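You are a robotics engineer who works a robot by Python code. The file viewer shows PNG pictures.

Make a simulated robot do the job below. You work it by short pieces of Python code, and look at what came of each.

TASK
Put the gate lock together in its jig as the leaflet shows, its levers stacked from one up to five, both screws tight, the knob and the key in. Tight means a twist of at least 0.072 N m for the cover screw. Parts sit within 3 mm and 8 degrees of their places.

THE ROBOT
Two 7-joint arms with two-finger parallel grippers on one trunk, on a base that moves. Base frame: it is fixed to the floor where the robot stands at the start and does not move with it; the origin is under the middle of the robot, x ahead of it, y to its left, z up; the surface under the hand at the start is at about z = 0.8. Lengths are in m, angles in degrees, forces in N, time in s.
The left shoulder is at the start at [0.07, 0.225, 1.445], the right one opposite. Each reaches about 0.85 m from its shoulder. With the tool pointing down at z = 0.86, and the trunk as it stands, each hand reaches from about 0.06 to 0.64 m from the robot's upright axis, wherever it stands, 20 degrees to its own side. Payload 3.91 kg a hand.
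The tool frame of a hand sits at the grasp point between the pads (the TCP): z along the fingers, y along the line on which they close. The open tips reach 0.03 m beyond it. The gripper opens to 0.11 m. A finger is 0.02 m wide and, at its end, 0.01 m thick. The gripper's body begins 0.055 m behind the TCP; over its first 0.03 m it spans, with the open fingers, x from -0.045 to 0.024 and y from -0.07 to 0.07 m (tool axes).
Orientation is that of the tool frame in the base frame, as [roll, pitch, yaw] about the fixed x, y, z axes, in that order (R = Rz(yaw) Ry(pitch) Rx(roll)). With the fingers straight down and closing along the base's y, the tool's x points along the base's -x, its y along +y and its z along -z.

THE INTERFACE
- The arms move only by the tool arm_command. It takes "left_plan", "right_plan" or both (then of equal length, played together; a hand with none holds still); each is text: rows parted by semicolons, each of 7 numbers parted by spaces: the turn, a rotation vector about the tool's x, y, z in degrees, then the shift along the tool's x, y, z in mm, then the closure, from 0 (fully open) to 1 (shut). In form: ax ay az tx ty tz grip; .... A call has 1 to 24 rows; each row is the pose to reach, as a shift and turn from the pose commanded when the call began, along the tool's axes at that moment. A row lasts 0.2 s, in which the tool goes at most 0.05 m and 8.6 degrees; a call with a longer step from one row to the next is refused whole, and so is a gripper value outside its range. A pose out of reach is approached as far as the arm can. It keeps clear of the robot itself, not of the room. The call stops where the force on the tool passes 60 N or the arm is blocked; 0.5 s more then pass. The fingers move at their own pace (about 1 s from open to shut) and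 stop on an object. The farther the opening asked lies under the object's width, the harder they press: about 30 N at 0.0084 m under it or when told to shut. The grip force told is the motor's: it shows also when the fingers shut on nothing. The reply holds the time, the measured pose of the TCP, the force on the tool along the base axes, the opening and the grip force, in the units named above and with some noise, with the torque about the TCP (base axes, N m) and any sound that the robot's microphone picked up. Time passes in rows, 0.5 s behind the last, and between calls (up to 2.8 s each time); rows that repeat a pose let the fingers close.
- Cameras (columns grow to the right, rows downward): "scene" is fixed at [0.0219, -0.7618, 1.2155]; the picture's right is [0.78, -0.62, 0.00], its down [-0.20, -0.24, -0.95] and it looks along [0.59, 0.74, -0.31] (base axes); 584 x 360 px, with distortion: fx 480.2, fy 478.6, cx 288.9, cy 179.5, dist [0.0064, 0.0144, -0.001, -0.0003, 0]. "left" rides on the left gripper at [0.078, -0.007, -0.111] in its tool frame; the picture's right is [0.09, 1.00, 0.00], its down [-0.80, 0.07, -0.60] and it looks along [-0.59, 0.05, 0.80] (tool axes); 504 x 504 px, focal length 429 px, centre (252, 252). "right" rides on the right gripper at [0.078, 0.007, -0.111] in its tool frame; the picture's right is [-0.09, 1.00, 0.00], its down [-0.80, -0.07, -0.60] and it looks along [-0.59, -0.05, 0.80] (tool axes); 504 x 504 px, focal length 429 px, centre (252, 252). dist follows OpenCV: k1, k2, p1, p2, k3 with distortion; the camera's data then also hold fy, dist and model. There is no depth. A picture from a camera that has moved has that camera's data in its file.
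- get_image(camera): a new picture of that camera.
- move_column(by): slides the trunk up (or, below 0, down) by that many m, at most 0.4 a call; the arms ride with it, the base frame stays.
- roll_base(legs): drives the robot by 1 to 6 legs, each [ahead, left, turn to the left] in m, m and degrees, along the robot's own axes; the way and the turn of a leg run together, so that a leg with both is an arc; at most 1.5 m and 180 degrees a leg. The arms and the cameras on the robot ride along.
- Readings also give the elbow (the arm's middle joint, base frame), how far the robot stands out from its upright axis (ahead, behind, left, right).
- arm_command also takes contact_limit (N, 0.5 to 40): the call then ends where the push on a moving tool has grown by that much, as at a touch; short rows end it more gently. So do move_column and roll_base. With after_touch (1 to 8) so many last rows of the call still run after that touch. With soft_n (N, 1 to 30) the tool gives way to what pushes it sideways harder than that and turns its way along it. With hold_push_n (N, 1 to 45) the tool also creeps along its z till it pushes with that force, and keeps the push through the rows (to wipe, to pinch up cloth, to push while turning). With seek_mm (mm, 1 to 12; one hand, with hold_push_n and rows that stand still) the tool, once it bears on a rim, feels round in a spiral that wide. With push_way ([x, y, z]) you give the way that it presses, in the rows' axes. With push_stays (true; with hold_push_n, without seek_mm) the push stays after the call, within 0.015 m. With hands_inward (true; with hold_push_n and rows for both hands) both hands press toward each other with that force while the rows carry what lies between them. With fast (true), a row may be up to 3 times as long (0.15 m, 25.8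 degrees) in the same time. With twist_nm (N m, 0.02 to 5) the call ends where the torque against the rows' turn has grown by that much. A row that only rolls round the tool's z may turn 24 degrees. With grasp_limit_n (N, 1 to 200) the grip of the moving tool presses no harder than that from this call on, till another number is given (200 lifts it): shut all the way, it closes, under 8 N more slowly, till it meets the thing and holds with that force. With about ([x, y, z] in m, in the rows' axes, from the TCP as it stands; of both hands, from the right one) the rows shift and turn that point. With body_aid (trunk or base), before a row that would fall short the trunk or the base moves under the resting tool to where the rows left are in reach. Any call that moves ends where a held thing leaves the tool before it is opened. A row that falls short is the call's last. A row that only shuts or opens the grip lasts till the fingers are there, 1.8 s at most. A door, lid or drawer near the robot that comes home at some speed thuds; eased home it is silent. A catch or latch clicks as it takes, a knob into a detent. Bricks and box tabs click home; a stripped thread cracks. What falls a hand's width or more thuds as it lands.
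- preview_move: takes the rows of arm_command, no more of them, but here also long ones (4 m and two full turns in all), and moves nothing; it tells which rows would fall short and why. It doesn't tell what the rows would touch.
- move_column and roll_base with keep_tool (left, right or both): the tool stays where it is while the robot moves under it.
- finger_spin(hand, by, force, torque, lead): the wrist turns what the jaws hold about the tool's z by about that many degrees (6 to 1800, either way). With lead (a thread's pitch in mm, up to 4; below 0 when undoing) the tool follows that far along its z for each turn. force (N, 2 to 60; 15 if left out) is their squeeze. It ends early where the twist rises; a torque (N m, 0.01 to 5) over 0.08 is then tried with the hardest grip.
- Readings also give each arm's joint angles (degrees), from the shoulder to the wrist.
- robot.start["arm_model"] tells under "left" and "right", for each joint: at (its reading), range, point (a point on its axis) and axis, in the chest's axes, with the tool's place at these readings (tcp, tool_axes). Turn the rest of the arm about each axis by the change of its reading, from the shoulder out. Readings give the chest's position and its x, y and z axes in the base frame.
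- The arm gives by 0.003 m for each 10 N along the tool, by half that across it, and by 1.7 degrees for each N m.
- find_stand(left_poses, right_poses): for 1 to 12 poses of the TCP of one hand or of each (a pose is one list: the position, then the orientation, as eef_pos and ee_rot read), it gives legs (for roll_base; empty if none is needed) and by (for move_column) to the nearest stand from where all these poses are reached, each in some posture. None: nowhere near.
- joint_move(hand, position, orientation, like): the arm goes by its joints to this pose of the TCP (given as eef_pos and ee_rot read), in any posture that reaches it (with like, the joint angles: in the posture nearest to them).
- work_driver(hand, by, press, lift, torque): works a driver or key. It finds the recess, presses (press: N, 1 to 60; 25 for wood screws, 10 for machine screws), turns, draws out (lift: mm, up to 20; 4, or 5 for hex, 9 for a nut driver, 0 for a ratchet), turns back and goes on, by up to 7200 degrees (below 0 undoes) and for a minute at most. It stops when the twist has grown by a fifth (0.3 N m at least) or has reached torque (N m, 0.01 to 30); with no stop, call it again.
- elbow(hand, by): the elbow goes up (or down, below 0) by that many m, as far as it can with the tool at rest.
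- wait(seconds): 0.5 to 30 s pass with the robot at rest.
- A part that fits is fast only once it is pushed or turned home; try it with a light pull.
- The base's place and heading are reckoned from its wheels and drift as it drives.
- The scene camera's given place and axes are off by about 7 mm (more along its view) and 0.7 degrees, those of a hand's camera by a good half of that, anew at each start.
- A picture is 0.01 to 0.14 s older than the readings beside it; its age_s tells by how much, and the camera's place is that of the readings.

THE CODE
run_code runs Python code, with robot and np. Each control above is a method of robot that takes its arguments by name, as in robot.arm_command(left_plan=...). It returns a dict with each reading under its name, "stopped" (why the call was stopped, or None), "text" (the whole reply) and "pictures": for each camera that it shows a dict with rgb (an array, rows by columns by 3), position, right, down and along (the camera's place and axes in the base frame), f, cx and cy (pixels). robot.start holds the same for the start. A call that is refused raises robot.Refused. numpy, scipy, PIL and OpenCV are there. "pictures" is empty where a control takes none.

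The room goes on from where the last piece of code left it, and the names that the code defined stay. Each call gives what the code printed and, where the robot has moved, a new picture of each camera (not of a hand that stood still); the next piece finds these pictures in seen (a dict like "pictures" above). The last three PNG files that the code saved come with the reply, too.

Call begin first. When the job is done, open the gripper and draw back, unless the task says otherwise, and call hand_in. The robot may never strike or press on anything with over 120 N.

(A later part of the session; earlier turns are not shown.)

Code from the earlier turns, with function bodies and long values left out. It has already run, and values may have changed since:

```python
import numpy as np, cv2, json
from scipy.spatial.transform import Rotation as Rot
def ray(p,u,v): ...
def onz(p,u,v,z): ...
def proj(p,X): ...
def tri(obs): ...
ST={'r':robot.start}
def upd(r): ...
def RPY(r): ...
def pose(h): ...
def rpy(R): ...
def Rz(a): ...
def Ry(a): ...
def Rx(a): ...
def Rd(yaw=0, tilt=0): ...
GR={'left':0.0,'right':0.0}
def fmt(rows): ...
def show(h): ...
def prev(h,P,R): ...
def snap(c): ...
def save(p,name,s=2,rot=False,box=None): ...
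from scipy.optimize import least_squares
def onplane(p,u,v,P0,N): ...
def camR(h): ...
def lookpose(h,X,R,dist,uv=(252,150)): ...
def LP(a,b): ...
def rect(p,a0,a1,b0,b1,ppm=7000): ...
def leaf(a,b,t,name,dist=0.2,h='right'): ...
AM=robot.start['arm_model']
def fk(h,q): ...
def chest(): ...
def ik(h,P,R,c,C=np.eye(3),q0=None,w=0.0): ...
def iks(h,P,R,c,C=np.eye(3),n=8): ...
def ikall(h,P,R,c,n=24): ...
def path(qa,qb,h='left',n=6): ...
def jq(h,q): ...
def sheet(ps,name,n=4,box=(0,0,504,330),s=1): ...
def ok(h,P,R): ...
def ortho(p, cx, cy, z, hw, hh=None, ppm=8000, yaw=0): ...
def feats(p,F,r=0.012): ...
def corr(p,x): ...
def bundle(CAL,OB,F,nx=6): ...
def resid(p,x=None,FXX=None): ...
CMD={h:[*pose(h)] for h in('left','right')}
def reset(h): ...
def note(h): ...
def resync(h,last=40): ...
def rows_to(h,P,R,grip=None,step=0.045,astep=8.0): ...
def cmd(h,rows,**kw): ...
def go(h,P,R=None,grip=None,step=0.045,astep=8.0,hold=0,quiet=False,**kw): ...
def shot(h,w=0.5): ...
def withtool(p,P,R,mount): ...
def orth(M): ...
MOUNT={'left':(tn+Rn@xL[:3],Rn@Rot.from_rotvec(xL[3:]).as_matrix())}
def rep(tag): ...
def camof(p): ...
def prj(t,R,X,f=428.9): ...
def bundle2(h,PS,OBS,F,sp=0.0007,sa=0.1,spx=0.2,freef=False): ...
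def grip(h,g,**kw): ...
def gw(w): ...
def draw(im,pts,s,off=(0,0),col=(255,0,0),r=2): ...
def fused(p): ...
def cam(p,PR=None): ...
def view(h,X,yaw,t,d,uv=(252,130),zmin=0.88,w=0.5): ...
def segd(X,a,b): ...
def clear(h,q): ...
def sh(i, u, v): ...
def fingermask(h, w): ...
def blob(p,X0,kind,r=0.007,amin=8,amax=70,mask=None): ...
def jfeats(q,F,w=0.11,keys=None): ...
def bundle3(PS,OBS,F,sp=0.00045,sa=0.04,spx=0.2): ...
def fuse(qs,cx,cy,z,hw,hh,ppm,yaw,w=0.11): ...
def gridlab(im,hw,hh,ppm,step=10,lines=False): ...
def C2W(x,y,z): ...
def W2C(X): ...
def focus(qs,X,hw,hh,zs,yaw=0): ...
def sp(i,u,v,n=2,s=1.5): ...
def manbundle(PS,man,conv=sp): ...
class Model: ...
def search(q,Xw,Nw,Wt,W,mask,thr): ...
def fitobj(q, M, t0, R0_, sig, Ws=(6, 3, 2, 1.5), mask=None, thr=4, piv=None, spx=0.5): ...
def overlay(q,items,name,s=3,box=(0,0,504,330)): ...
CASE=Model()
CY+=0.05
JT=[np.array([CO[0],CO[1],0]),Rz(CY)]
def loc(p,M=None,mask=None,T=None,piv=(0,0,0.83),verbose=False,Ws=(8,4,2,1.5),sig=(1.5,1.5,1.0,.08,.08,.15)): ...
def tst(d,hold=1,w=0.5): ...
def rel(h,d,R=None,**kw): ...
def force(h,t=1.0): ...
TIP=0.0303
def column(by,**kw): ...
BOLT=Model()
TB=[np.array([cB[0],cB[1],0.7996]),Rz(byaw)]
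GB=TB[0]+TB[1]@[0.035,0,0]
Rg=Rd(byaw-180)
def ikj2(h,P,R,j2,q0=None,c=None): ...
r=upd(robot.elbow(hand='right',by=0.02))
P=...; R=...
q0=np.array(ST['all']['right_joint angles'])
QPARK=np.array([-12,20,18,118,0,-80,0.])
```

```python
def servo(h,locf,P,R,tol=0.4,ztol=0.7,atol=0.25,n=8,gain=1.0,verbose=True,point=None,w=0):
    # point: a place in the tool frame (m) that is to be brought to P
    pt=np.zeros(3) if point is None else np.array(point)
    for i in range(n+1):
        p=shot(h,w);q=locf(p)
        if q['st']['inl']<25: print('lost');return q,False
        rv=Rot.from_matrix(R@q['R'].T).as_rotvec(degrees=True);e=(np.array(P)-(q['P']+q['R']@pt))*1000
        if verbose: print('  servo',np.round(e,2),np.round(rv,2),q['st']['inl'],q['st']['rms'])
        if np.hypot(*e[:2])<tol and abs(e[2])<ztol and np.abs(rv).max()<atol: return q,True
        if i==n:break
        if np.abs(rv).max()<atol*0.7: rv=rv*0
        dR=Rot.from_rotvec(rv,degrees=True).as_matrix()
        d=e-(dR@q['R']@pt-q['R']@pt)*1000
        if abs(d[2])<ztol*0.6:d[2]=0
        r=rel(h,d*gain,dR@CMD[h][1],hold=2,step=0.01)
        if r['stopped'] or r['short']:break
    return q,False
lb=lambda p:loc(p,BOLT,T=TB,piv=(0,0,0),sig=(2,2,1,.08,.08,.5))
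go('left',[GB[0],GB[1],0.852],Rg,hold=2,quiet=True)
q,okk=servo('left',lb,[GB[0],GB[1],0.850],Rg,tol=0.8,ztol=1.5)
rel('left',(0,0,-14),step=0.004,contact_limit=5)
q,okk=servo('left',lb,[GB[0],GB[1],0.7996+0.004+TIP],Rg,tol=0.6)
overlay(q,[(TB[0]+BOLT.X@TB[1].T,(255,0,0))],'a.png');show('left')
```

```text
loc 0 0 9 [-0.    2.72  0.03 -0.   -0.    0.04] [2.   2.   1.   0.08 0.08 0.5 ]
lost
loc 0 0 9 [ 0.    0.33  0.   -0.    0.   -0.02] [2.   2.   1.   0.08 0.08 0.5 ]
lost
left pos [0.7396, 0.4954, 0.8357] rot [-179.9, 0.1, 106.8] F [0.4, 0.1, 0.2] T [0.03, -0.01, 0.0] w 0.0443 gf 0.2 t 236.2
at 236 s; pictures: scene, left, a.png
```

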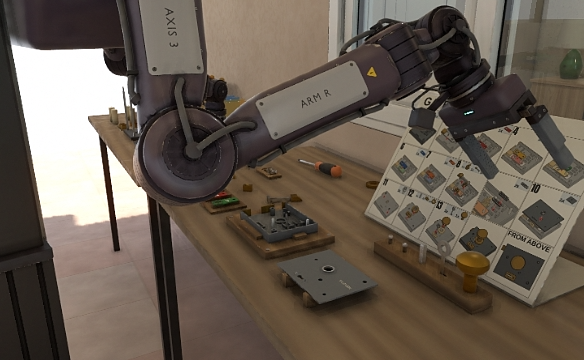

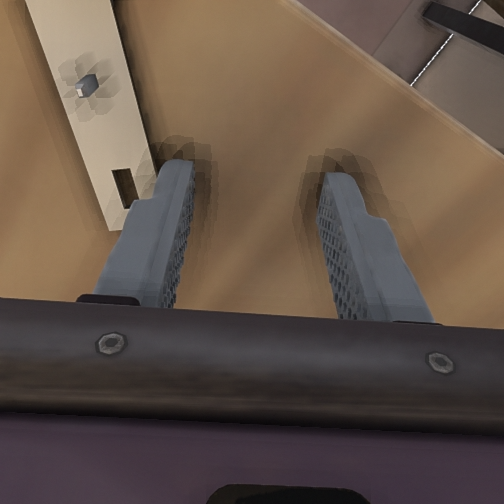

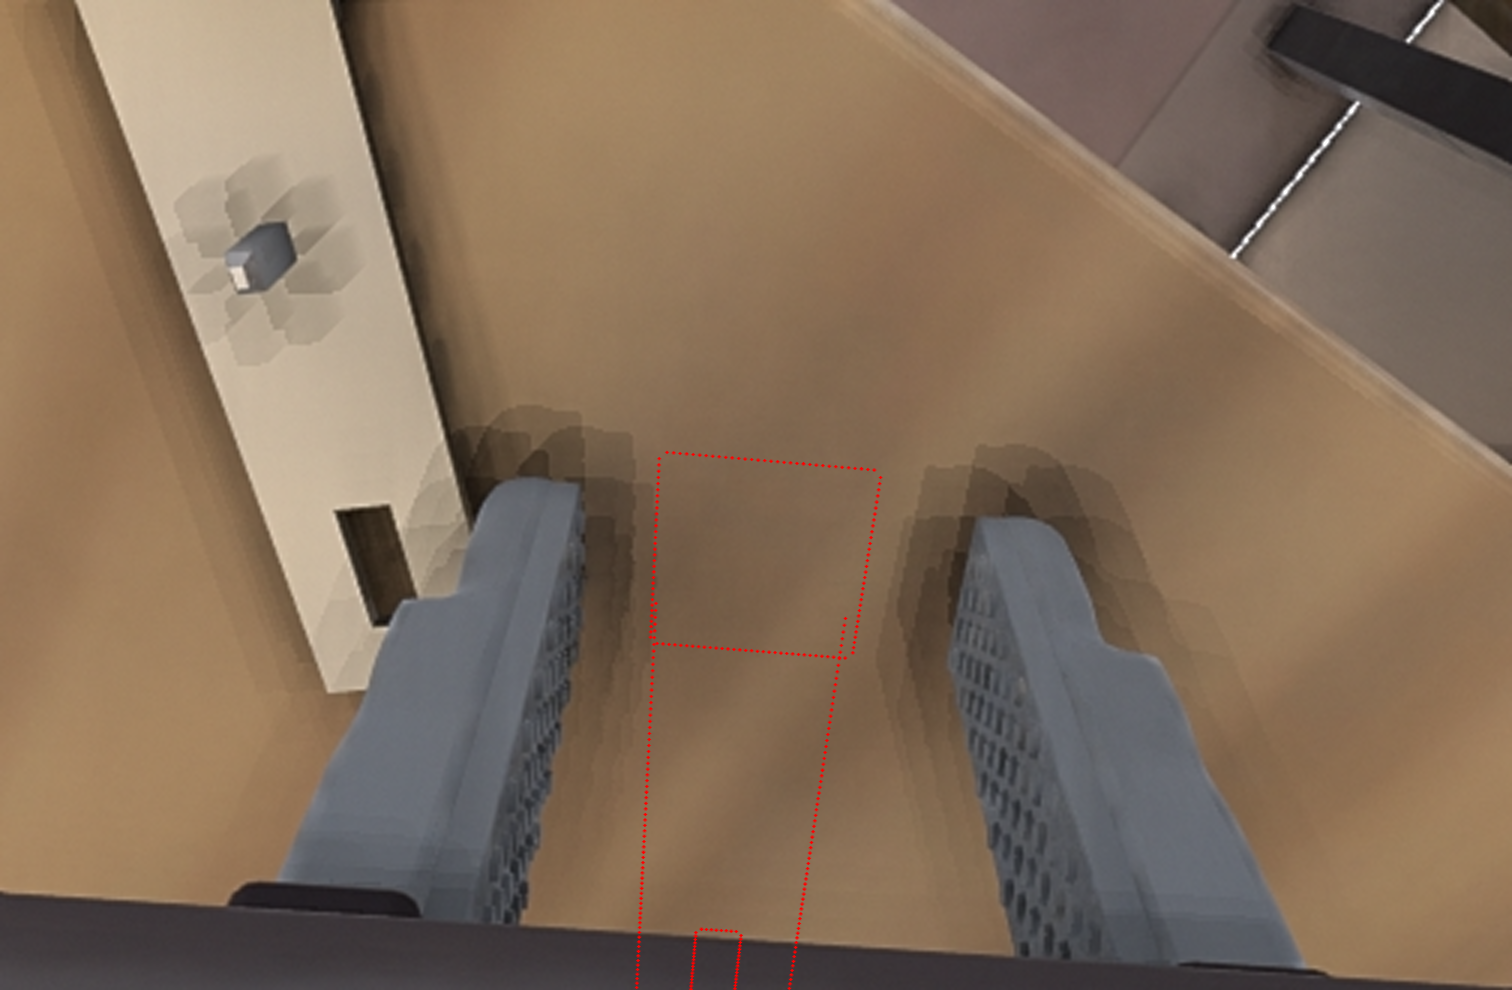

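```python
print(ST['r']['text'])
rel('left',(0,0,70),step=0.012,hold=2)
p=shot('left');q=cam(p);save(p,'a.png',2)
print(ST['r']['text'])
```

```text
clock: 236.2
left_eef_pos: [0.7396, 0.4954, 0.8357]
left_ee_rot: [-179.9, 0.1, 106.8]
left_wrist_force: [0.4, 0.1, 0.2]
left_torque: [0.03, -0.01, 0.0]
left_grip_width: 0.0443
left_grip_force: 0.2
left_joint angles: [34.1, 20.9, 21.5, 34.6, -14.3, -73.2, -89.0]
left_elbow: [0.438, 0.3385, 1.1452]
right_eef_pos: [0.6502, -0.4633, 1.0484]
right_ee_rot: [-154.0, 29.3, 178.7]
right_wrist_force: [-0.2, -0.8, 0.0]
right_torque: [-0.01, -0.02, -0.02]
right_grip_width: 0.1098
right_grip_force: 0.0
right_joint angles: [-12.2, 19.6, 18.7, 118.2, -1.4, -79.9, 0.7]
right_elbow: [0.2263, -0.3314, 1.0882]
left joints allow a turn about the tool's z of: [120.0, -330.0]
trunk travel left (down, up): [-0.861, 0.079]
robot x, y, heading: [0.1962, -0.0011, -0.3]
stands out: [0.602, 0.265, 0.596, 0.535]
chest position: [0.1994, -0.0006, 1.3671]
chest axes: [[1.0, -0.0001, -0.0016], [0.0001, 1.0, -0.0001], [0.0016, 0.0001, 1.0]]
stops so far: 3
clock: 238.4
left_eef_pos: [0.7368, 0.4951, 0.9064]
left_ee_rot: [-179.9, 0.1, 106.8]
left_wrist_force: [0.0, -0.6, -0.2]
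left_mean force: [0.21, 0.05, -0.2]
left_torque: [-0.03, 0.0, 0.02]
left_grip_width: 0.0443
left_grip_force: 0.1
left_joint angles: [29.7, 18.0, 27.3, 53.6, -19.5, -87.7, -86.1]
left_elbow: [0.4209, 0.3272, 1.1284]
right_eef_pos: [0.6502, -0.4633, 1.0484]
right_ee_rot: [-154.0, 29.3, 178.7]
right_wrist_force: [-1.4, -1.0, -0.1]
right_mean force: [0.41, -0.08, -0.28]
right_torque: [0.03, 0.01, -0.01]
right_grip_width: 0.1098
right_grip_force: 0.0
right_joint angles: [-12.2, 19.7, 18.7, 118.2, -1.4, -79.9, 0.7]
right_elbow: [0.227, -0.3342, 1.09]
trunk travel left (down, up): [-0.861, 0.079]
robot x, y, heading: [0.1962, -0.0011, -0.3]
stands out: [0.6, 0.265, 0.595, 0.535]
chest position: [0.1994, -0.0006, 1.367]
chest axes: [[1.0, -0.0001, -0.0016], [0.0001, 1.0, -0.0001], [0.0016, 0.0001, 1.0]]
stops so far: 3
at 238 s; pictures: scene, left, a.png
```

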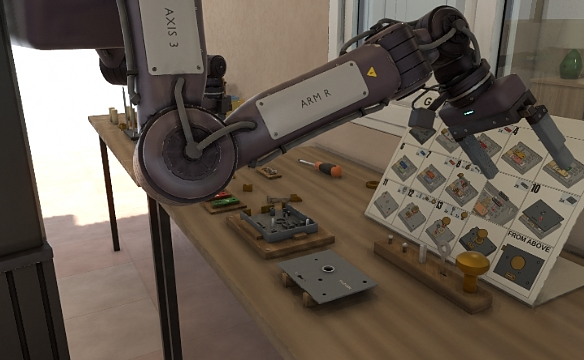

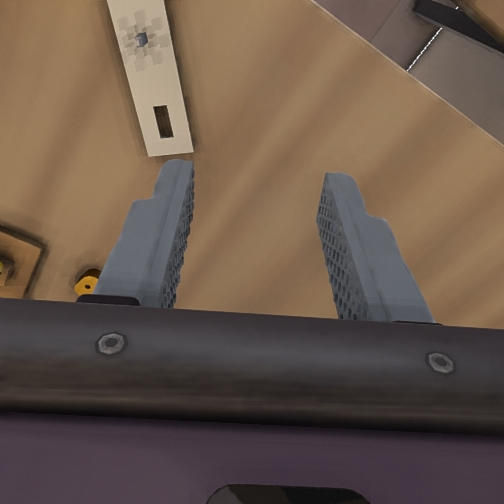

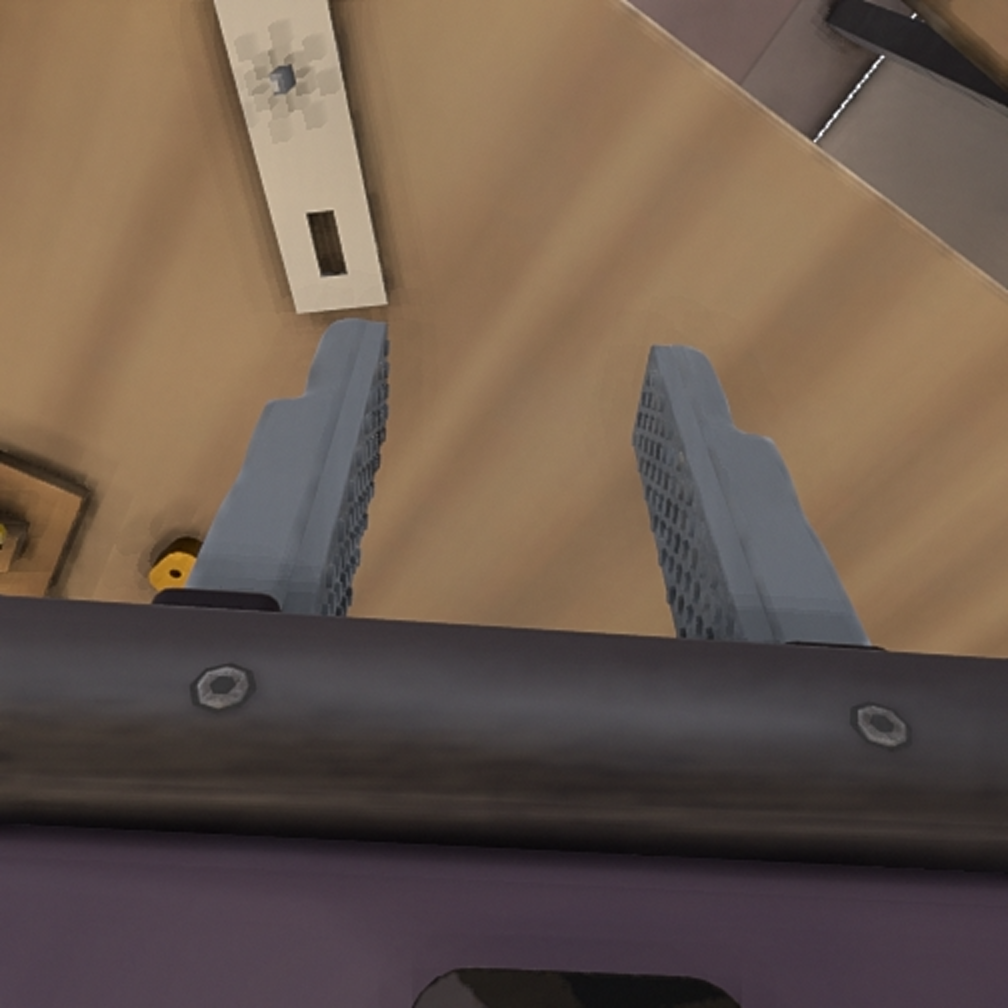

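```python
e1=onz(q,148.5,156,0.8016);e2=onz(q,193.5,152,0.8016);sl=onz(q,163,121,0.8016);st=onz(q,139,41,0.813)
em=(e1+e2)/2;d=st-em;byaw=np.degrees(np.arctan2(d[1],d[0]));print(em,sl,st,byaw)
TB=[np.r_[em[:2],0.7996]+Rz(byaw)@[0.0532,0,0],Rz(byaw)]
t,R_,s_=fitobj(q,BOLT,*TB,[2,2,.3,.1,.1,2],Ws=(8,4,2,1.5),mask=fingermask('left',0.045));print(s_['n'],s_['inl'],s_['rms'],np.round(s_['v'],2))
TB=[t,R_];byaw=rpy(R_)[2];GB=TB[0]+TB[1]@[0.035,0,0];print(GB,byaw)
Rg=Rd(byaw-180)
Pv=np.r_[GB[:2],0.90]-Rz(byaw)@[0.02,0,0]
if ok('left',Pv,Rg): go('left',Pv,Rg,step=0.015,hold=2)
print(ok('left',[GB[0],GB[1],0.832],Rg))
```

```text
[0.7029 0.4613 0.8016] [0.6945 0.4769 0.8016] [0.6769 0.5114 0.813 ] 117.43870107134768
176 176 0.26 [0.04 0.49 0.22 0.02 0.01 0.42]
[0.6616 0.5392 0.7998] 117.85446335905486
left pos [0.6708, 0.5216, 0.8991] rot [180.0, 0.2, 117.8] F [0.2, -0.2, -0.7] T [0.01, -0.01, 0.02] w 0.0443 gf 0.1 t 240.2
True
at 240 s; pictures: scene, left
```

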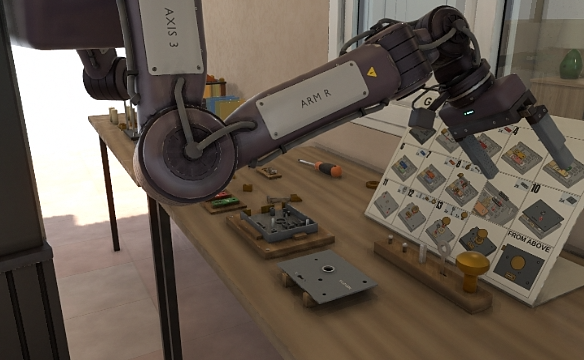

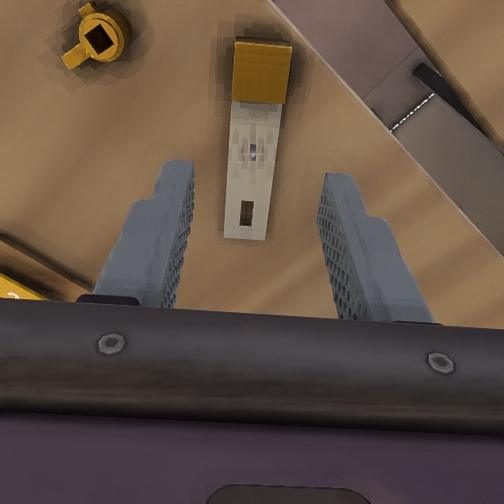

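```python
LOG=[]
def lb(p):
    q=loc(p,BOLT,T=TB,piv=(0,0,0),sig=(2,2,1,.08,.08,.5));LOG.append(q);return q
def need(x):
    if not x: raise RuntimeError('abort')
for z,tol in((0.88,1.5),(0.862,1.2),(0.850,1.0)):
    q=lb(shot('left',0));need(q['st']['inl']>100)
    rel('left',(np.array([GB[0],GB[1],z])-q['P'])*1000,step=0.008,hold=2)
q=lb(shot('left',0));need(q['st']['inl']>100);print((q['P']-[GB[0],GB[1],0.85])*1000)
rel('left',(np.array([GB[0],GB[1],0.838])-q['P'])*1000,step=0.004,contact_limit=5)
q,okk=servo('left',lb,[GB[0],GB[1],TB[0][2]+0.004+TIP],Rg,tol=0.6)
overlay(q,[(TB[0]+BOLT.X@TB[1].T,(255,0,0))],'a.png');show('left')
```

```text
[ 0.0867 -0.4789 -0.6492]
  servo [ 0.47  0.83 -3.41] [ 0.22 -0.08  0.1 ] 156 0.26
  servo [-0.07 -0.25 -0.59] [-0.08  0.14 -0.26] 166 0.31
  servo [-0.14 -0.35 -0.67] [-0.08  0.14 -0.24] 150 0.27
left pos [0.6614, 0.5382, 0.8355] rot [179.8, 0.0, 118.1] F [-0.3, -0.4, 1.7] T [0.02, -0.02, 0.02] w 0.0443 gf 0.0 t 246.1
at 246 s; pictures: scene, left, a.png
```

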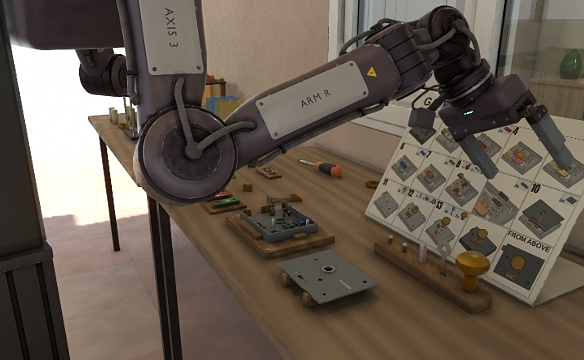

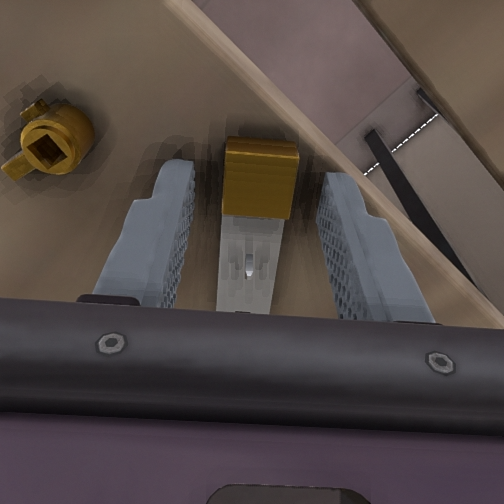

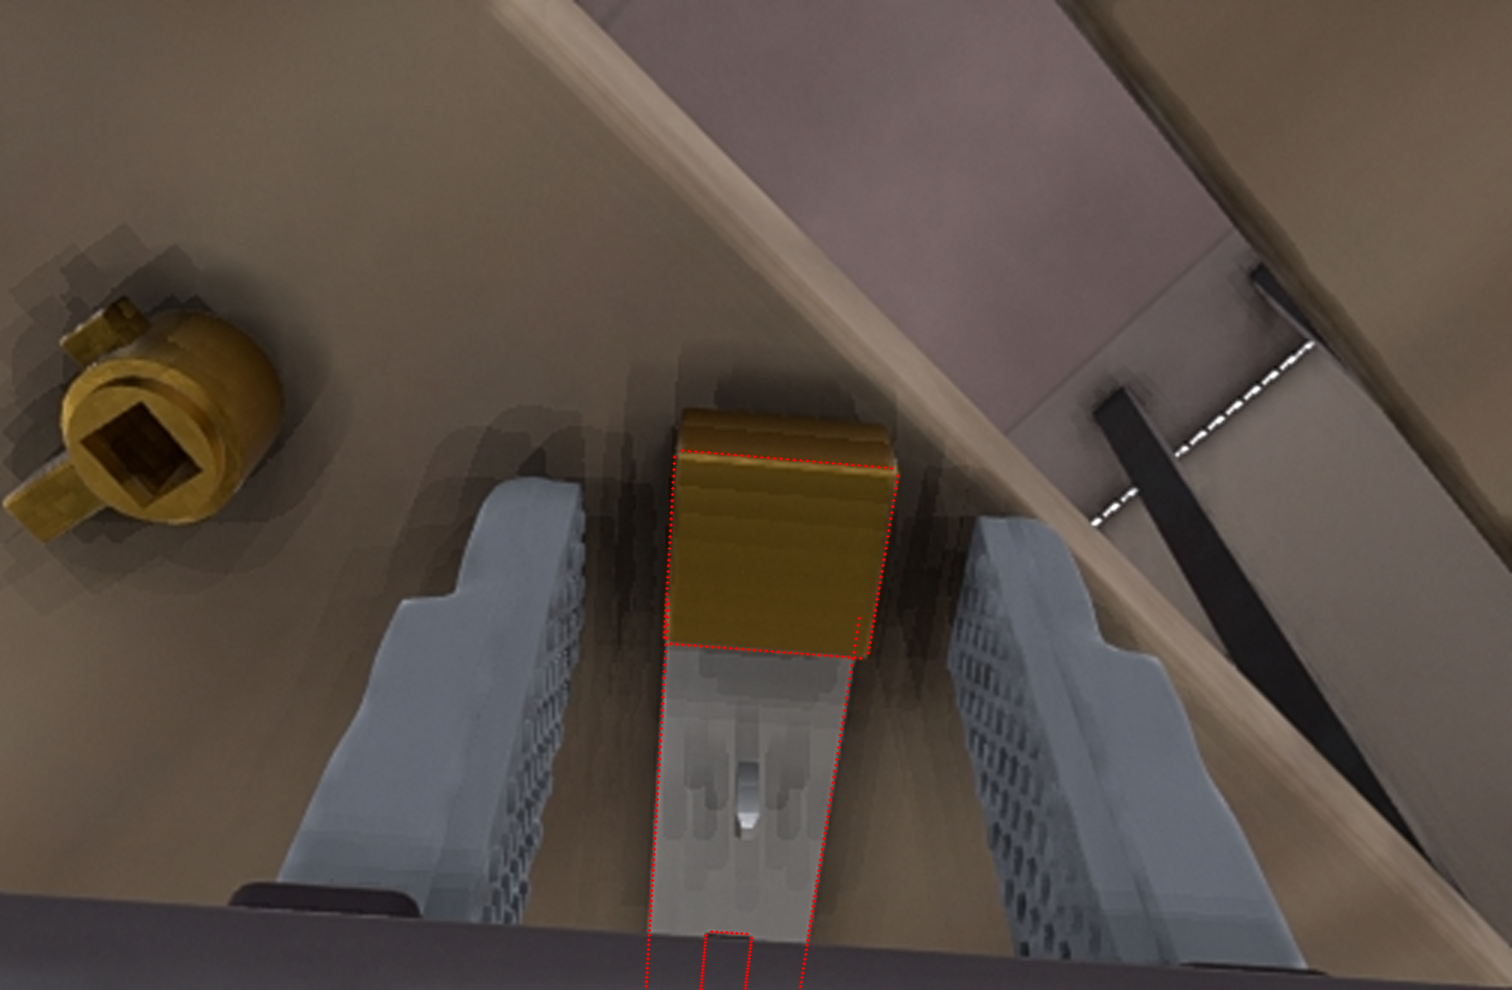

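```python
def tcam(p): return cam(p,(np.zeros(3),np.eye(3)))
def inhand(p,M,H,sig=(1.5,1.5,1,1,1,1),Ws=(6,3,2,1.5),piv=None,verbose=True,mask=None,thr=4):
    w=p.get('w',ST['all'][p['h']+'_grip_width']);p['w']=w
    mk=fingermask(p['h'],w+0.002)
    if mask is not None: mk=mk|mask
    t,R,s_=fitobj(tcam(p),M,*H,sig,Ws=Ws,mask=mk,piv=piv,thr=thr)
    if verbose: print('inhand',s_['n'],s_['inl'],s_['rms'],'t',np.round(t*1000,2),'rot',np.round(rpy(np.diag([1,-1,-1.])@R),2),'dv',np.round(s_['v'],2),'sd',np.round(s_['sd'],2))
    return [t,R]
H0=[q['R'].T@(TB[0]-q['P']),q['R'].T@TB[1]];print(H0[0])
grip('left',gw(0.03));grip('left',1.0);show('left')
p=shot('left');H1=inhand(p,BOLT,H0,sig=(1,1,.5,.3,.3,1),piv=(0.037,0,0.008))
rel('left',(0,0,25),step=0.006,hold=2);show('left')
p=shot('left');HB=inhand(p,BOLT,H1,sig=(1,1,.5,.5,1.5,1),piv=(0.037,0,0.008))
overlay(tcam(p),[(HB[0]+BOLT.X@HB[1].T,(255,0,0))],'a.png')
```

```text
[-0.0352 -0.0005  0.035 ]
left pos [0.6619, 0.5381, 0.8354] rot [180.0, 0.1, 117.8] F [0.3, 1.2, 0.4] T [-0.01, 0.01, -0.01] w 0.0232 gf 30.0 t 247.5
inhand 100 100 0.09 t [-35.34  -0.15  34.9 ] rot [ 0.18 -0.   -0.27] dv [-0.1  -0.4   0.07  0.01 -0.01 -0.03] sd [0.2  0.12 0.37 0.27 0.27 0.16]
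left pos [0.6611, 0.5403, 0.86] rot [180.0, 0.1, 117.8] F [0.8, 0.3, -0.7] T [0.02, 0.0, 0.02] w 0.0232 gf 30.1 t 249.5
inhand 100 100 0.1 t [-35.24  -0.11  35.32] rot [ 0.27 -0.59 -0.25] dv [ 0.02 -0.05 -0.04  0.08 -0.59  0.02] sd [0.29 0.2  0.46 0.44 0.54 0.23]
at 250 s; pictures: scene, left, a.png
```

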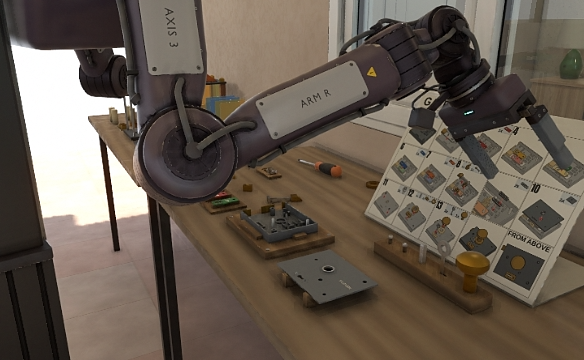

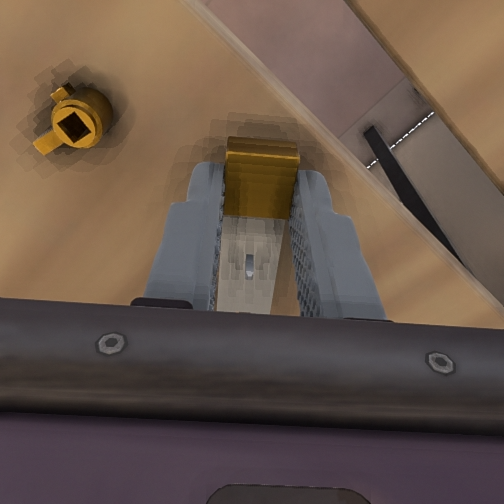

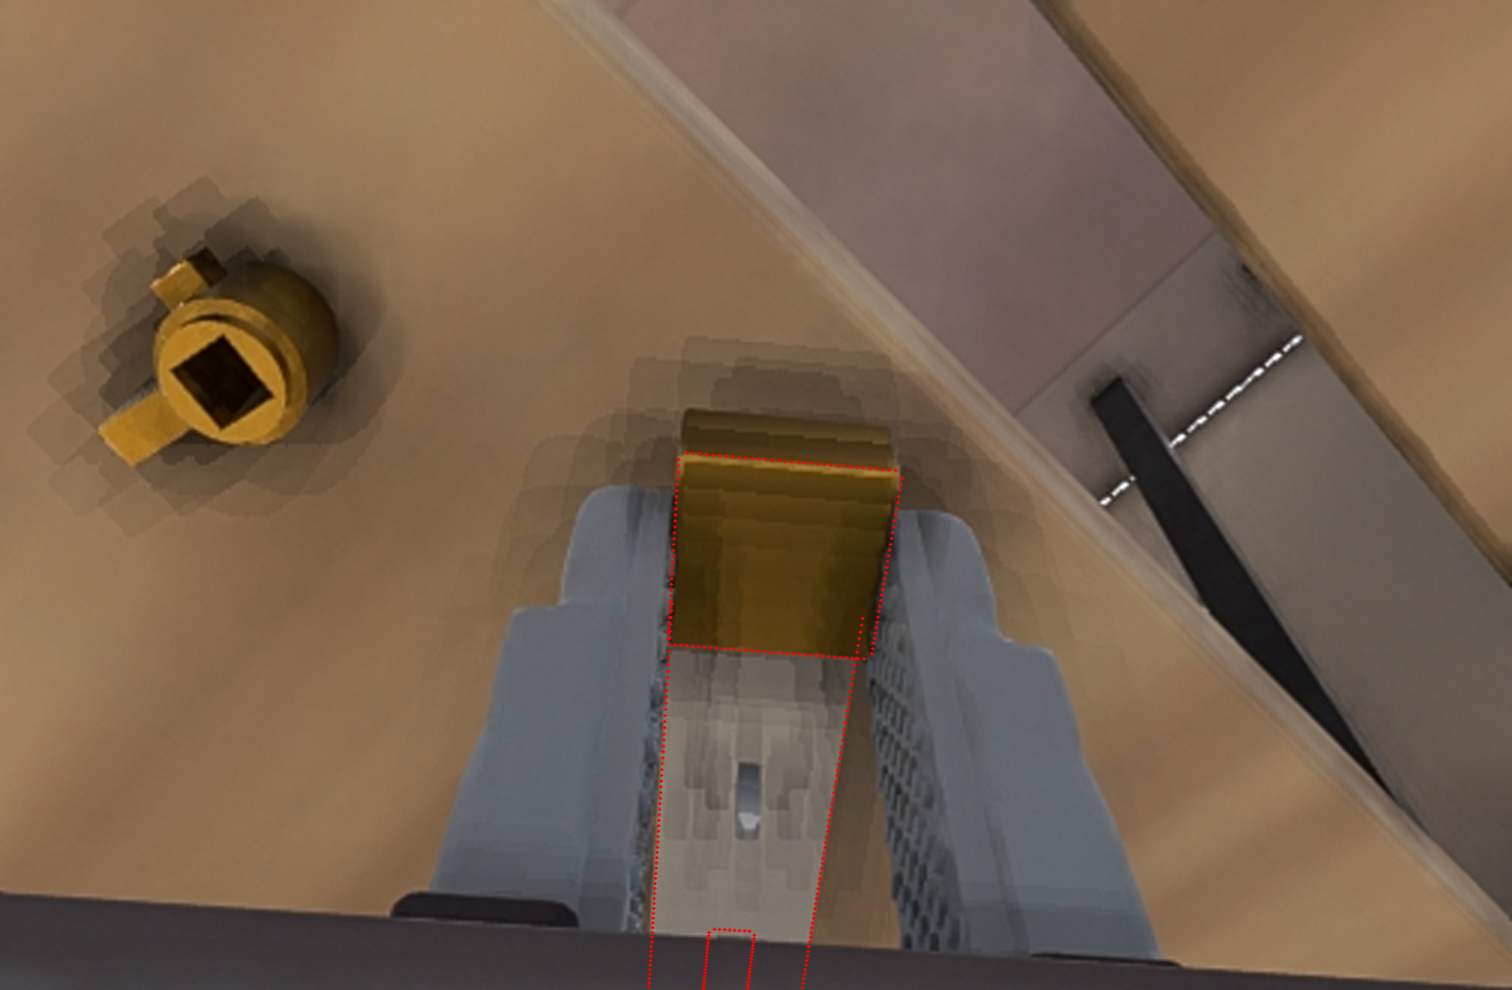

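```python
BODY={h:fingermask(h,1.0) for h in('left',)}
def inhand(p,M,H,sig=(1.5,1.5,1,1,1,1),Ws=(6,3,2,1.5),piv=None,verbose=True,mask=None,thr=4):
    mk=BODY[p['h']] if mask is None else BODY[p['h']]|mask
    t,R,s_=fitobj(tcam(p),M,*H,sig,Ws=Ws,mask=mk,piv=piv,thr=thr)
    if verbose: print('inhand',s_['n'],s_['inl'],s_['rms'],'t',np.round(t*1000,2),'rot',np.round(rpy(np.diag([1,-1,-1.])@R),2),'dv',np.round(s_['v'],2),'sd',np.round(s_['sd'],2))
    return [t,R]
def boxmask(h,H,boxes,pad=1.0):
    m=np.zeros((504,504),np.uint8)
    for x0,x1,y0,y1,z0,z1 in boxes:
        pts=np.array([[x,y,z] for x in(x0-pad,x1+pad) for y in(y0-pad,y1+pad) for z in(z0,z1)])/1000
        cv2.fillConvexPoly(m,cv2.convexHull(np.round(prj(*MOUNT[h],H[0]+pts@H[1].T)).astype(np.int32)),1)
    return m>0
HB=inhand(p,BOLT,H1,sig=(.5,.5,.3,.3,.3,1),piv=(0.037,0,0.008),Ws=(2,1.5))
BBOX=[(-53.2,29.3,-12,12,0,2),(29.3,53.4,-12,12,0,13.3)]
def toolfor(H,t,R):
    Rt=R@H[1].T;return t-Rt@H[0],Rt
def partC(q,H,pt=(0,0,0)):
    return W2C(q['P']+q['R']@(H[0]+H[1]@(np.array(pt)/1000)))
def partrot(q,H,ref): return Rot.from_matrix((q['R']@H[1])@ref.T).as_rotvec(degrees=True)
RB=Rz(CY+90);YB=17.5
rel('left',(0,0,60),step=0.02)
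P,R=toolfor(HB,C2W(-18,YB,0.875),RB);print(P,rpy(R))
need(ok('left',P,R))
go('left',P,R,step=0.03,hold=2)
mB=boxmask('left',HB,BBOX)
lc=lambda p:loc(p,mask=mB)
p=shot('left');q=lc(p);print(partC(q,HB),ST['all']['left_joint angles'])
HB2=inhand(p,BOLT,HB,sig=(.5,.5,.3,.3,.3,1),piv=(0.037,0,0.008),Ws=(2,1.5))
```

```text
inhand 151 150 0.26 t [-35.36  -0.21  34.88] rot [ 0.18 -0.04 -0.4 ] dv [-0.03 -0.02  0.05 -0.   -0.04 -0.13] sd [0.14 0.06 0.24 0.26 0.26 0.11]
[0.5661 0.0267 0.9099] [179.8181   0.0437  80.1378]
left pos [0.5661, 0.0255, 0.909] rot [-179.9, 0.0, 80.2] F [-0.1, -0.2, -0.4] T [-0.02, -0.01, -0.01] w 0.0232 gf 29.7 t 256.2
[-16.5604  16.2562   0.8735] [-4.5, -1.4, -26.8, 101.6, -22.4, -98.8, -50.9]
inhand 123 122 0.25 t [-35.19  -0.25  34.56] rot [ 0.18  0.13 -0.46] dv [ 0.2  -0.    0.21 -0.    0.17 -0.06] sd [0.15 0.07 0.25 0.26 0.27 0.11]
at 257 s; pictures: scene, left
```

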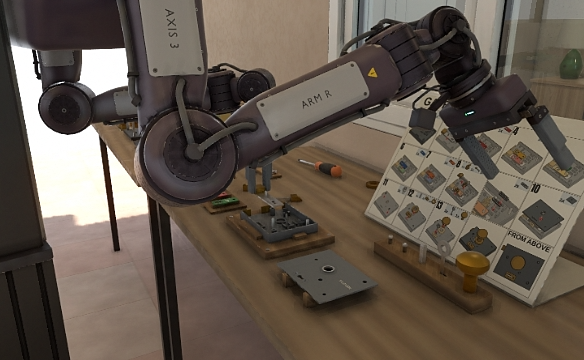

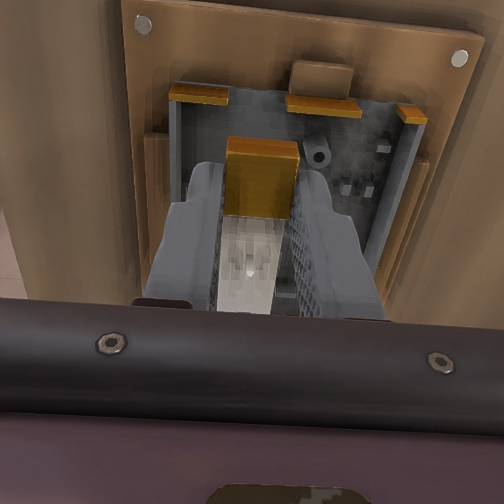

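```python
r=upd(robot.elbow(hand='left',by=0.012));print(r['stopped'],r['left_joint angles'],r['left_elbow'])
def place_servo(h,locf,H,tW,RW,pt=(0,0,0),**kw):
    # bring the part's point pt (mm, part frame) to the world point tW, the part turned as RW
    return servo(h,locf,tW,RW@H[1].T,point=H[0]+H[1]@(np.array(pt)/1000),**kw)
def stepto(h,locf,H,tW,pt=(0,0,0),step=0.004,**kw):
    q=locf(shot(h,0));need(q['st']['inl']>40)
    e=(np.array(tW)-(q['P']+q['R']@(H[0]+H[1]@(np.array(pt)/1000))))*1000
    return rel(h,e,step=step,hold=2,**kw)
YB=17.4
stepto('left',lc,HB,C2W(-18,YB,0.856),step=0.006)
stepto('left',lc,HB,C2W(-18,YB,0.847))
q,okk=place_servo('left',lc,HB,C2W(-18,YB,0.8435),RB,tol=0.4,atol=0.15,n=10)
print(okk,partC(q,HB,(-31,0,0)),partC(q,HB,(52,0,0)))
overlay(q,[(JT[0]+CASE.X@JT[1].T,(255,0,0)),(q['P']+(HB[0]+BOLT.X@HB[1].T)@q['R'].T,(0,255,0))],'a.png')
```

```text
None [10.2, 7.4, -55.7, 95.8, 66.7, -103.6, -110.8] [0.3325, 0.246, 1.0737]
  servo [-0.68 -1.3  -3.51] [-0.12 -0.22 -0.06] 193 0.25
  servo [-0.34  0.88 -0.05] [ 0.13  0.14 -0.11] 199 0.27
  servo [ 0.03 -0.08  0.12] [ 0.11  0.08 -0.1 ] 210 0.24
True [-17.9923 -13.523    0.8434] [-18.1384  69.4767   0.8433]
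at 262 s; pictures: scene, left, a.png
```

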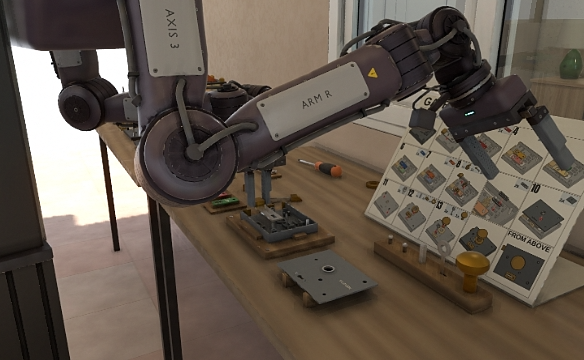

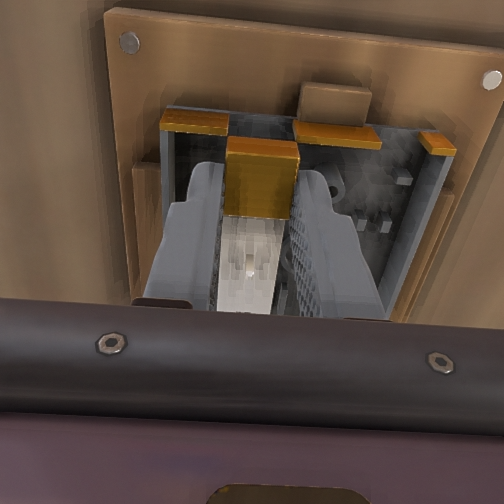

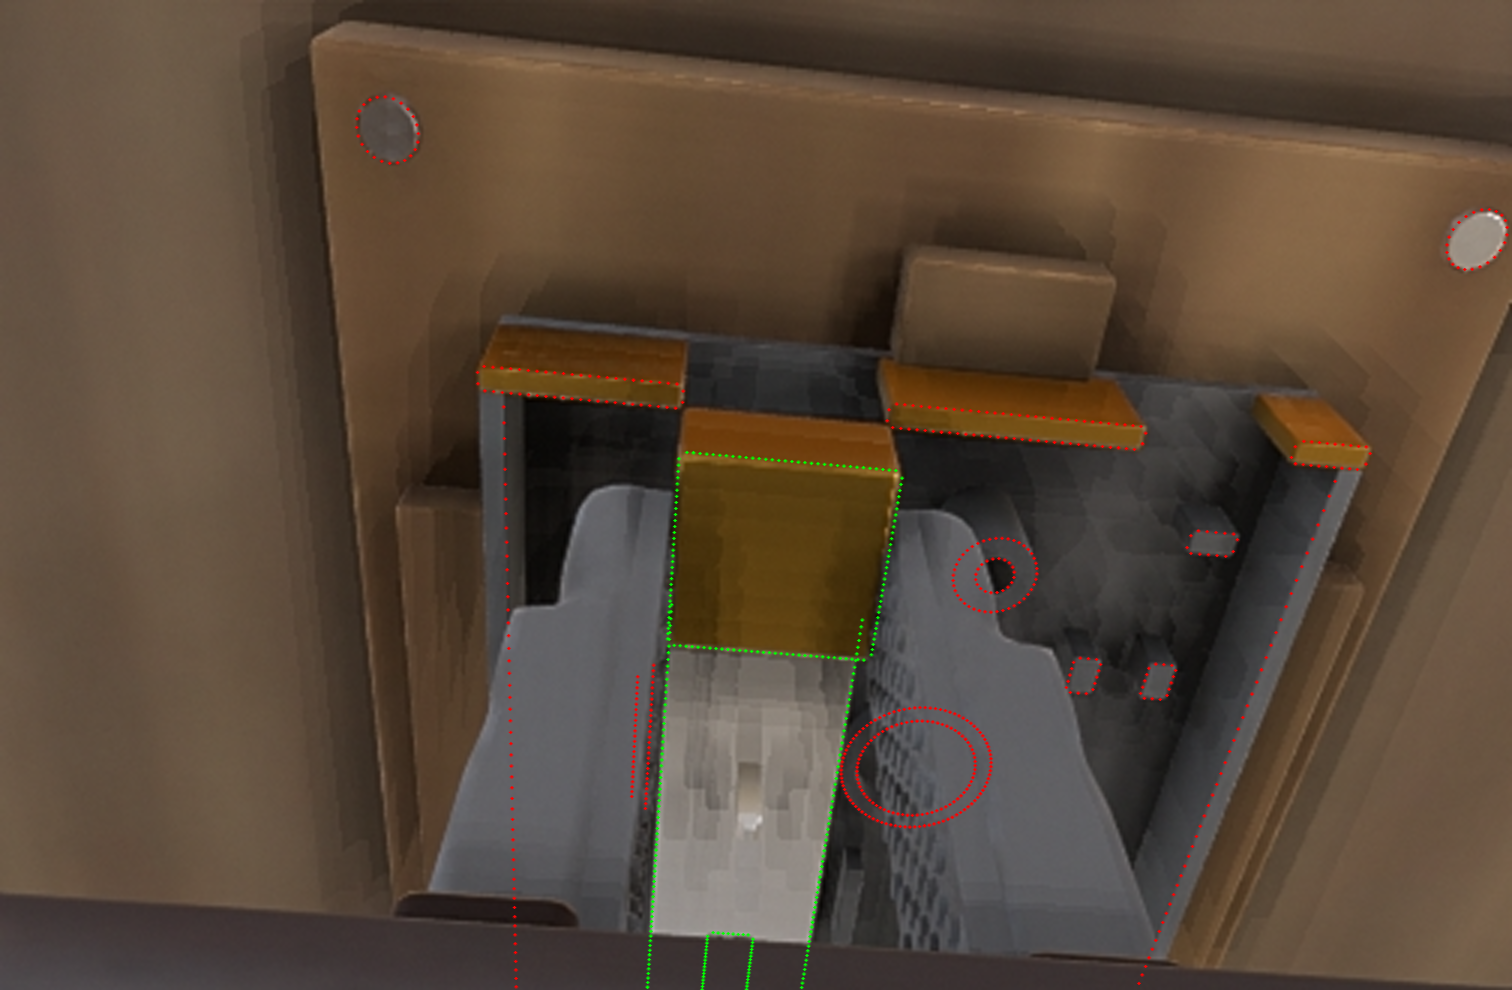

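```python
def insert(h,locf,H,tW,RW,zend,pt=(0,0,0),dz=2.0,tol=0.35,n=30,flim=3.0,M=None,piv=None,tolf=None,rot=True,sig=(.5,.5,.4,.5,.5,.7)):
    ptool=lambda:H[0]+H[1]@(np.array(pt)/1000)
    for i in range(n):
        p=shot(h,0);q=locf(p);need(q['st']['inl']>30)
        if M is not None:
            Hn=inhand(p,M,H,sig=sig,piv=piv,Ws=(3,2,1.5),verbose=False)
            slip=(Hn[0]+Hn[1]@(np.array(pt)/1000)-ptool())*1000
        else: slip=np.zeros(3)
        X=q['P']+q['R']@ptool();e=(np.array(tW)-X)*1000;rv=-partrot(q,H,RW)
        F_=np.array(ST['all'].get(h+'_mean force',ST['all'][h+'_wrist_force']))
        print('  z %.4f e'%X[2],np.round(Rz(-CY)@np.r_[e[:2],0],2)[:2],'rv',np.round(rv,2),'F',np.round(F_,1),'slip',np.round(slip,1))
        if np.abs(slip).max()>1.2: print('slipped');return q,'slip'
        if F_[2]>flim*0.8: return q,'force'
        if X[2]<zend+0.0003: return q,'end'
        tl=tol if tolf is None else tolf(X[2])
        d=np.r_[e[:2],0.];lat=np.hypot(*e[:2])
        if lat<tl: d[2]=-min(dz,(X[2]-zend)*1000+0.2)
        if lat<0.15: d[:2]=0
        if not rot or np.abs(rv).max()<0.2: rv=rv*0
        dR=Rot.from_rotvec(rv,degrees=True).as_matrix();d-=(dR@q['R']@ptool()-q['R']@ptool())*1000
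        r=rel(h,d,dR@CMD[h][1],hold=3,step=0.001,contact_limit=flim)
        if r['stopped']:
            F_=force(h,0.5);p=shot(h,0);q=locf(p);X=q['P']+q['R']@ptool();print('  touch at z %.4f'%X[2],np.round(Rz(-CY)@np.r_[(np.array(tW)-X)[:2]*1000,0],2)[:2],F_);return q,'touch'
    return q,'n'
_cmd=cmd
def cmd(h,rows,**kw):
    r=robot.arm_command(**{h+'_plan':fmt(rows)},**kw); ST['all'].pop(h+'_mean force',None); upd(r); GR[h]=rows[-1][6]
    short=False
    for l in r['text'].split('\n'):
        k=l.split(':')[0]
        if not(k.startswith(('left_','right_','clock','trunk travel','robot x','stands out','chest ','stops so far')) or 'joints allow' in k): print('  >>',l[:300])
        if 'out of reach' in l: short=True
    r['short']=short
    if r['stopped'] or short or any(k in kw for k in('hold_push_n','soft_n','about','body_aid')): reset(h)
    else:
        p,Rc=CMD[h];w=np.array(rows[-1])
        CMD[h]=[p+Rc@w[3:6]/1000,Rc@Rot.from_rotvec(w[:3],degrees=True).as_matrix()]
    return r
q,why=insert('left',lc,HB,C2W(-18,YB,0),RB,0.830,M=BOLT,piv=(0.037,0,0.008));print(why)
print(partC(q,HB,(-31,0,0)),partC(q,HB,(52,0,0)))
```

```text
z 0.8434 e [ 0.05 -0.08] rv [ 0.11  0.08 -0.1 ] F [-0.2  0.1 -1.2] slip [ 0.2 -0.  -0.5]
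  z 0.8420 e [ 0.17 -1.6 ] rv [ 0.11  0.15 -0.1 ] F [ 0.3  0.1 -1.4] slip [ 0.1 -0.  -0.5]
  z 0.8415 e [0.07 0.35] rv [ 0.15  0.22 -0.13] F [ 0.1  0.2 -1.2] slip [ 0.2  0.  -0.5]
  z 0.8427 e [-0.21 -0.32] rv [-0.23 -0.31 -0.14] F [-0.2 -0.3 -1. ] slip [ 0.2  0.  -0.5]
  z 0.8427 e [-0.14 -0.52] rv [-0.   -0.06  0.45] F [ 0.3  0.1 -1.3] slip [ 0.1 -0.  -0.6]
  z 0.8425 e [-0.19  0.38] rv [ 0.22  0.4  -0.09] F [ 0.   0.1 -1.2] slip [ 0.2  0.  -0.6]
  z 0.8421 e [0.5  0.19] rv [-0.19 -0.09 -0.09] F [-0.2 -0.1 -1.1] slip [ 0.2 -0.  -0.5]
  z 0.8420 e [ 0.01 -0.78] rv [-0.17 -0.09 -0.07] F [ 0.3  0.2 -1. ] slip [ 0.1 -0.  -0.5]
  z 0.8417 e [0.9  0.42] rv [-0.19 -0.07 -0.09] F [-0.3  0.3 -1. ] slip [ 0.1 -0.  -0.5]
  z 0.8423 e [0.11 0.47] rv [-0.17 -0.08 -0.07] F [-0.1 -0.3 -0.6] slip [ 0.1  0.  -0.5]
  z 0.8416 e [-0.43 -0.08] rv [-0.16 -0.08 -0.12] F [-0.  -0.3 -1.2] slip [ 0.2  0.  -0.5]
  z 0.8420 e [ 0.07 -0.11] rv [-0.16 -0.11 -0.1 ] F [-0.  -0.2 -1.1] slip [ 0.1 -0.  -0.5]
  z 0.8400 e [-0.07 -0.57] rv [-0.14 -0.09 -0.11] F [-0.1 -0.1 -1. ] slip [ 0.2  0.  -0.6]
  z 0.8401 e [-0.04 -0.65] rv [-0.15 -0.1  -0.07] F [ 0.   0.3 -0.8] slip [ 0.1  0.  -0.5]
  z 0.8399 e [-0.6   0.62] rv [-0.15 -0.14 -0.08] F [ 0.  -0.1 -1.5] slip [ 0.2  0.  -0.5]
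  z 0.8386 e [0.6  0.72] rv [-0.05  0.07 -0.27] F [ 0.8 -0.2 -0.9] slip [ 0.2  0.  -0.6]
  z 0.8382 e [ 0.37 -0.04] rv [-0.18 -0.06  0.23] F [ 0.6 -0.2 -1.1] slip [ 0.1  0.  -0.5]
  z 0.8385 e [-0.1   0.24] rv [-0.1  -0.07  0.28] F [ 0.2 -0.  -1.1] slip [ 0.2  0.  -0.5]
  z 0.8365 e [-0.08  0.04] rv [ 0.17 -0.42 -0.21] F [ 0.2 -0.3 -1.1] slip [ 0.2  0.  -0.5]
  z 0.8347 e [-0.48 -0.9 ] rv [ 0.01  0.13 -0.14] F [-0.5  0.3 -1.3] slip [ 0.1  0.  -0.4]
  z 0.8355 e [-0.28 -0.21] rv [ 0.07  0.21 -0.22] F [-0.3  0.1 -1.1] slip [ 0.1  0.  -0.5]
  z 0.8338 e [-0.17  0.53] rv [ 0.06 -0.02  0.04] F [ 0.1  0.2 -1.4] slip [ 0.1  0.  -0.5]
  z 0.8335 e [0.44 0.53] rv [-0.04  0.23  0.03] F [ 1.1  0.2 -1.1] slip [ 0.1  0.1 -0.5]
  z 0.8331 e [ 0.21 -0.56] rv [-0.05  0.14  0.28] F [ 0.4  0.2 -1.4] slip [ 0.1  0.  -0.5]
  z 0.8339 e [-0.13  0.09] rv [ 0.19 -0.31 -0.2 ] F [-0.  -0.2 -1.1] slip [ 0.1  0.  -0.5]
  z 0.8308 e [-0.42 -0.31] rv [-0.32 -0.21 -0.11] F [-0.4  0.2 -1.3] slip [ 0.2  0.  -0.6]
  z 0.8313 e [-0.33  0.46] rv [-0.1   0.23 -0.19] F [-0.3  0.  -1.2] slip [ 0.1  0.1 -0.5]
  z 0.8322 e [ 0.36 -0.34] rv [ 0.18 -0.14  0.31] F [ 0.8 -0.1 -1. ] slip [ 0.1  0.  -0.5]
  z 0.8316 e [0.13 0.28] rv [-0.24  0.06 -0.17] F [-0.1 -0.  -1.1] slip [ 0.2  0.  -0.6]
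  z 0.8295 e [-0.05  0.96] rv [ 0.45  0.13 -0.18] F [-0.1 -0.2 -1.1] slip [ 0.1  0.  -0.6]
end
[-17.8536 -14.5631   0.8297] [-18.1138  68.4343   0.8291]
at 294 s; pictures: scene, left
```

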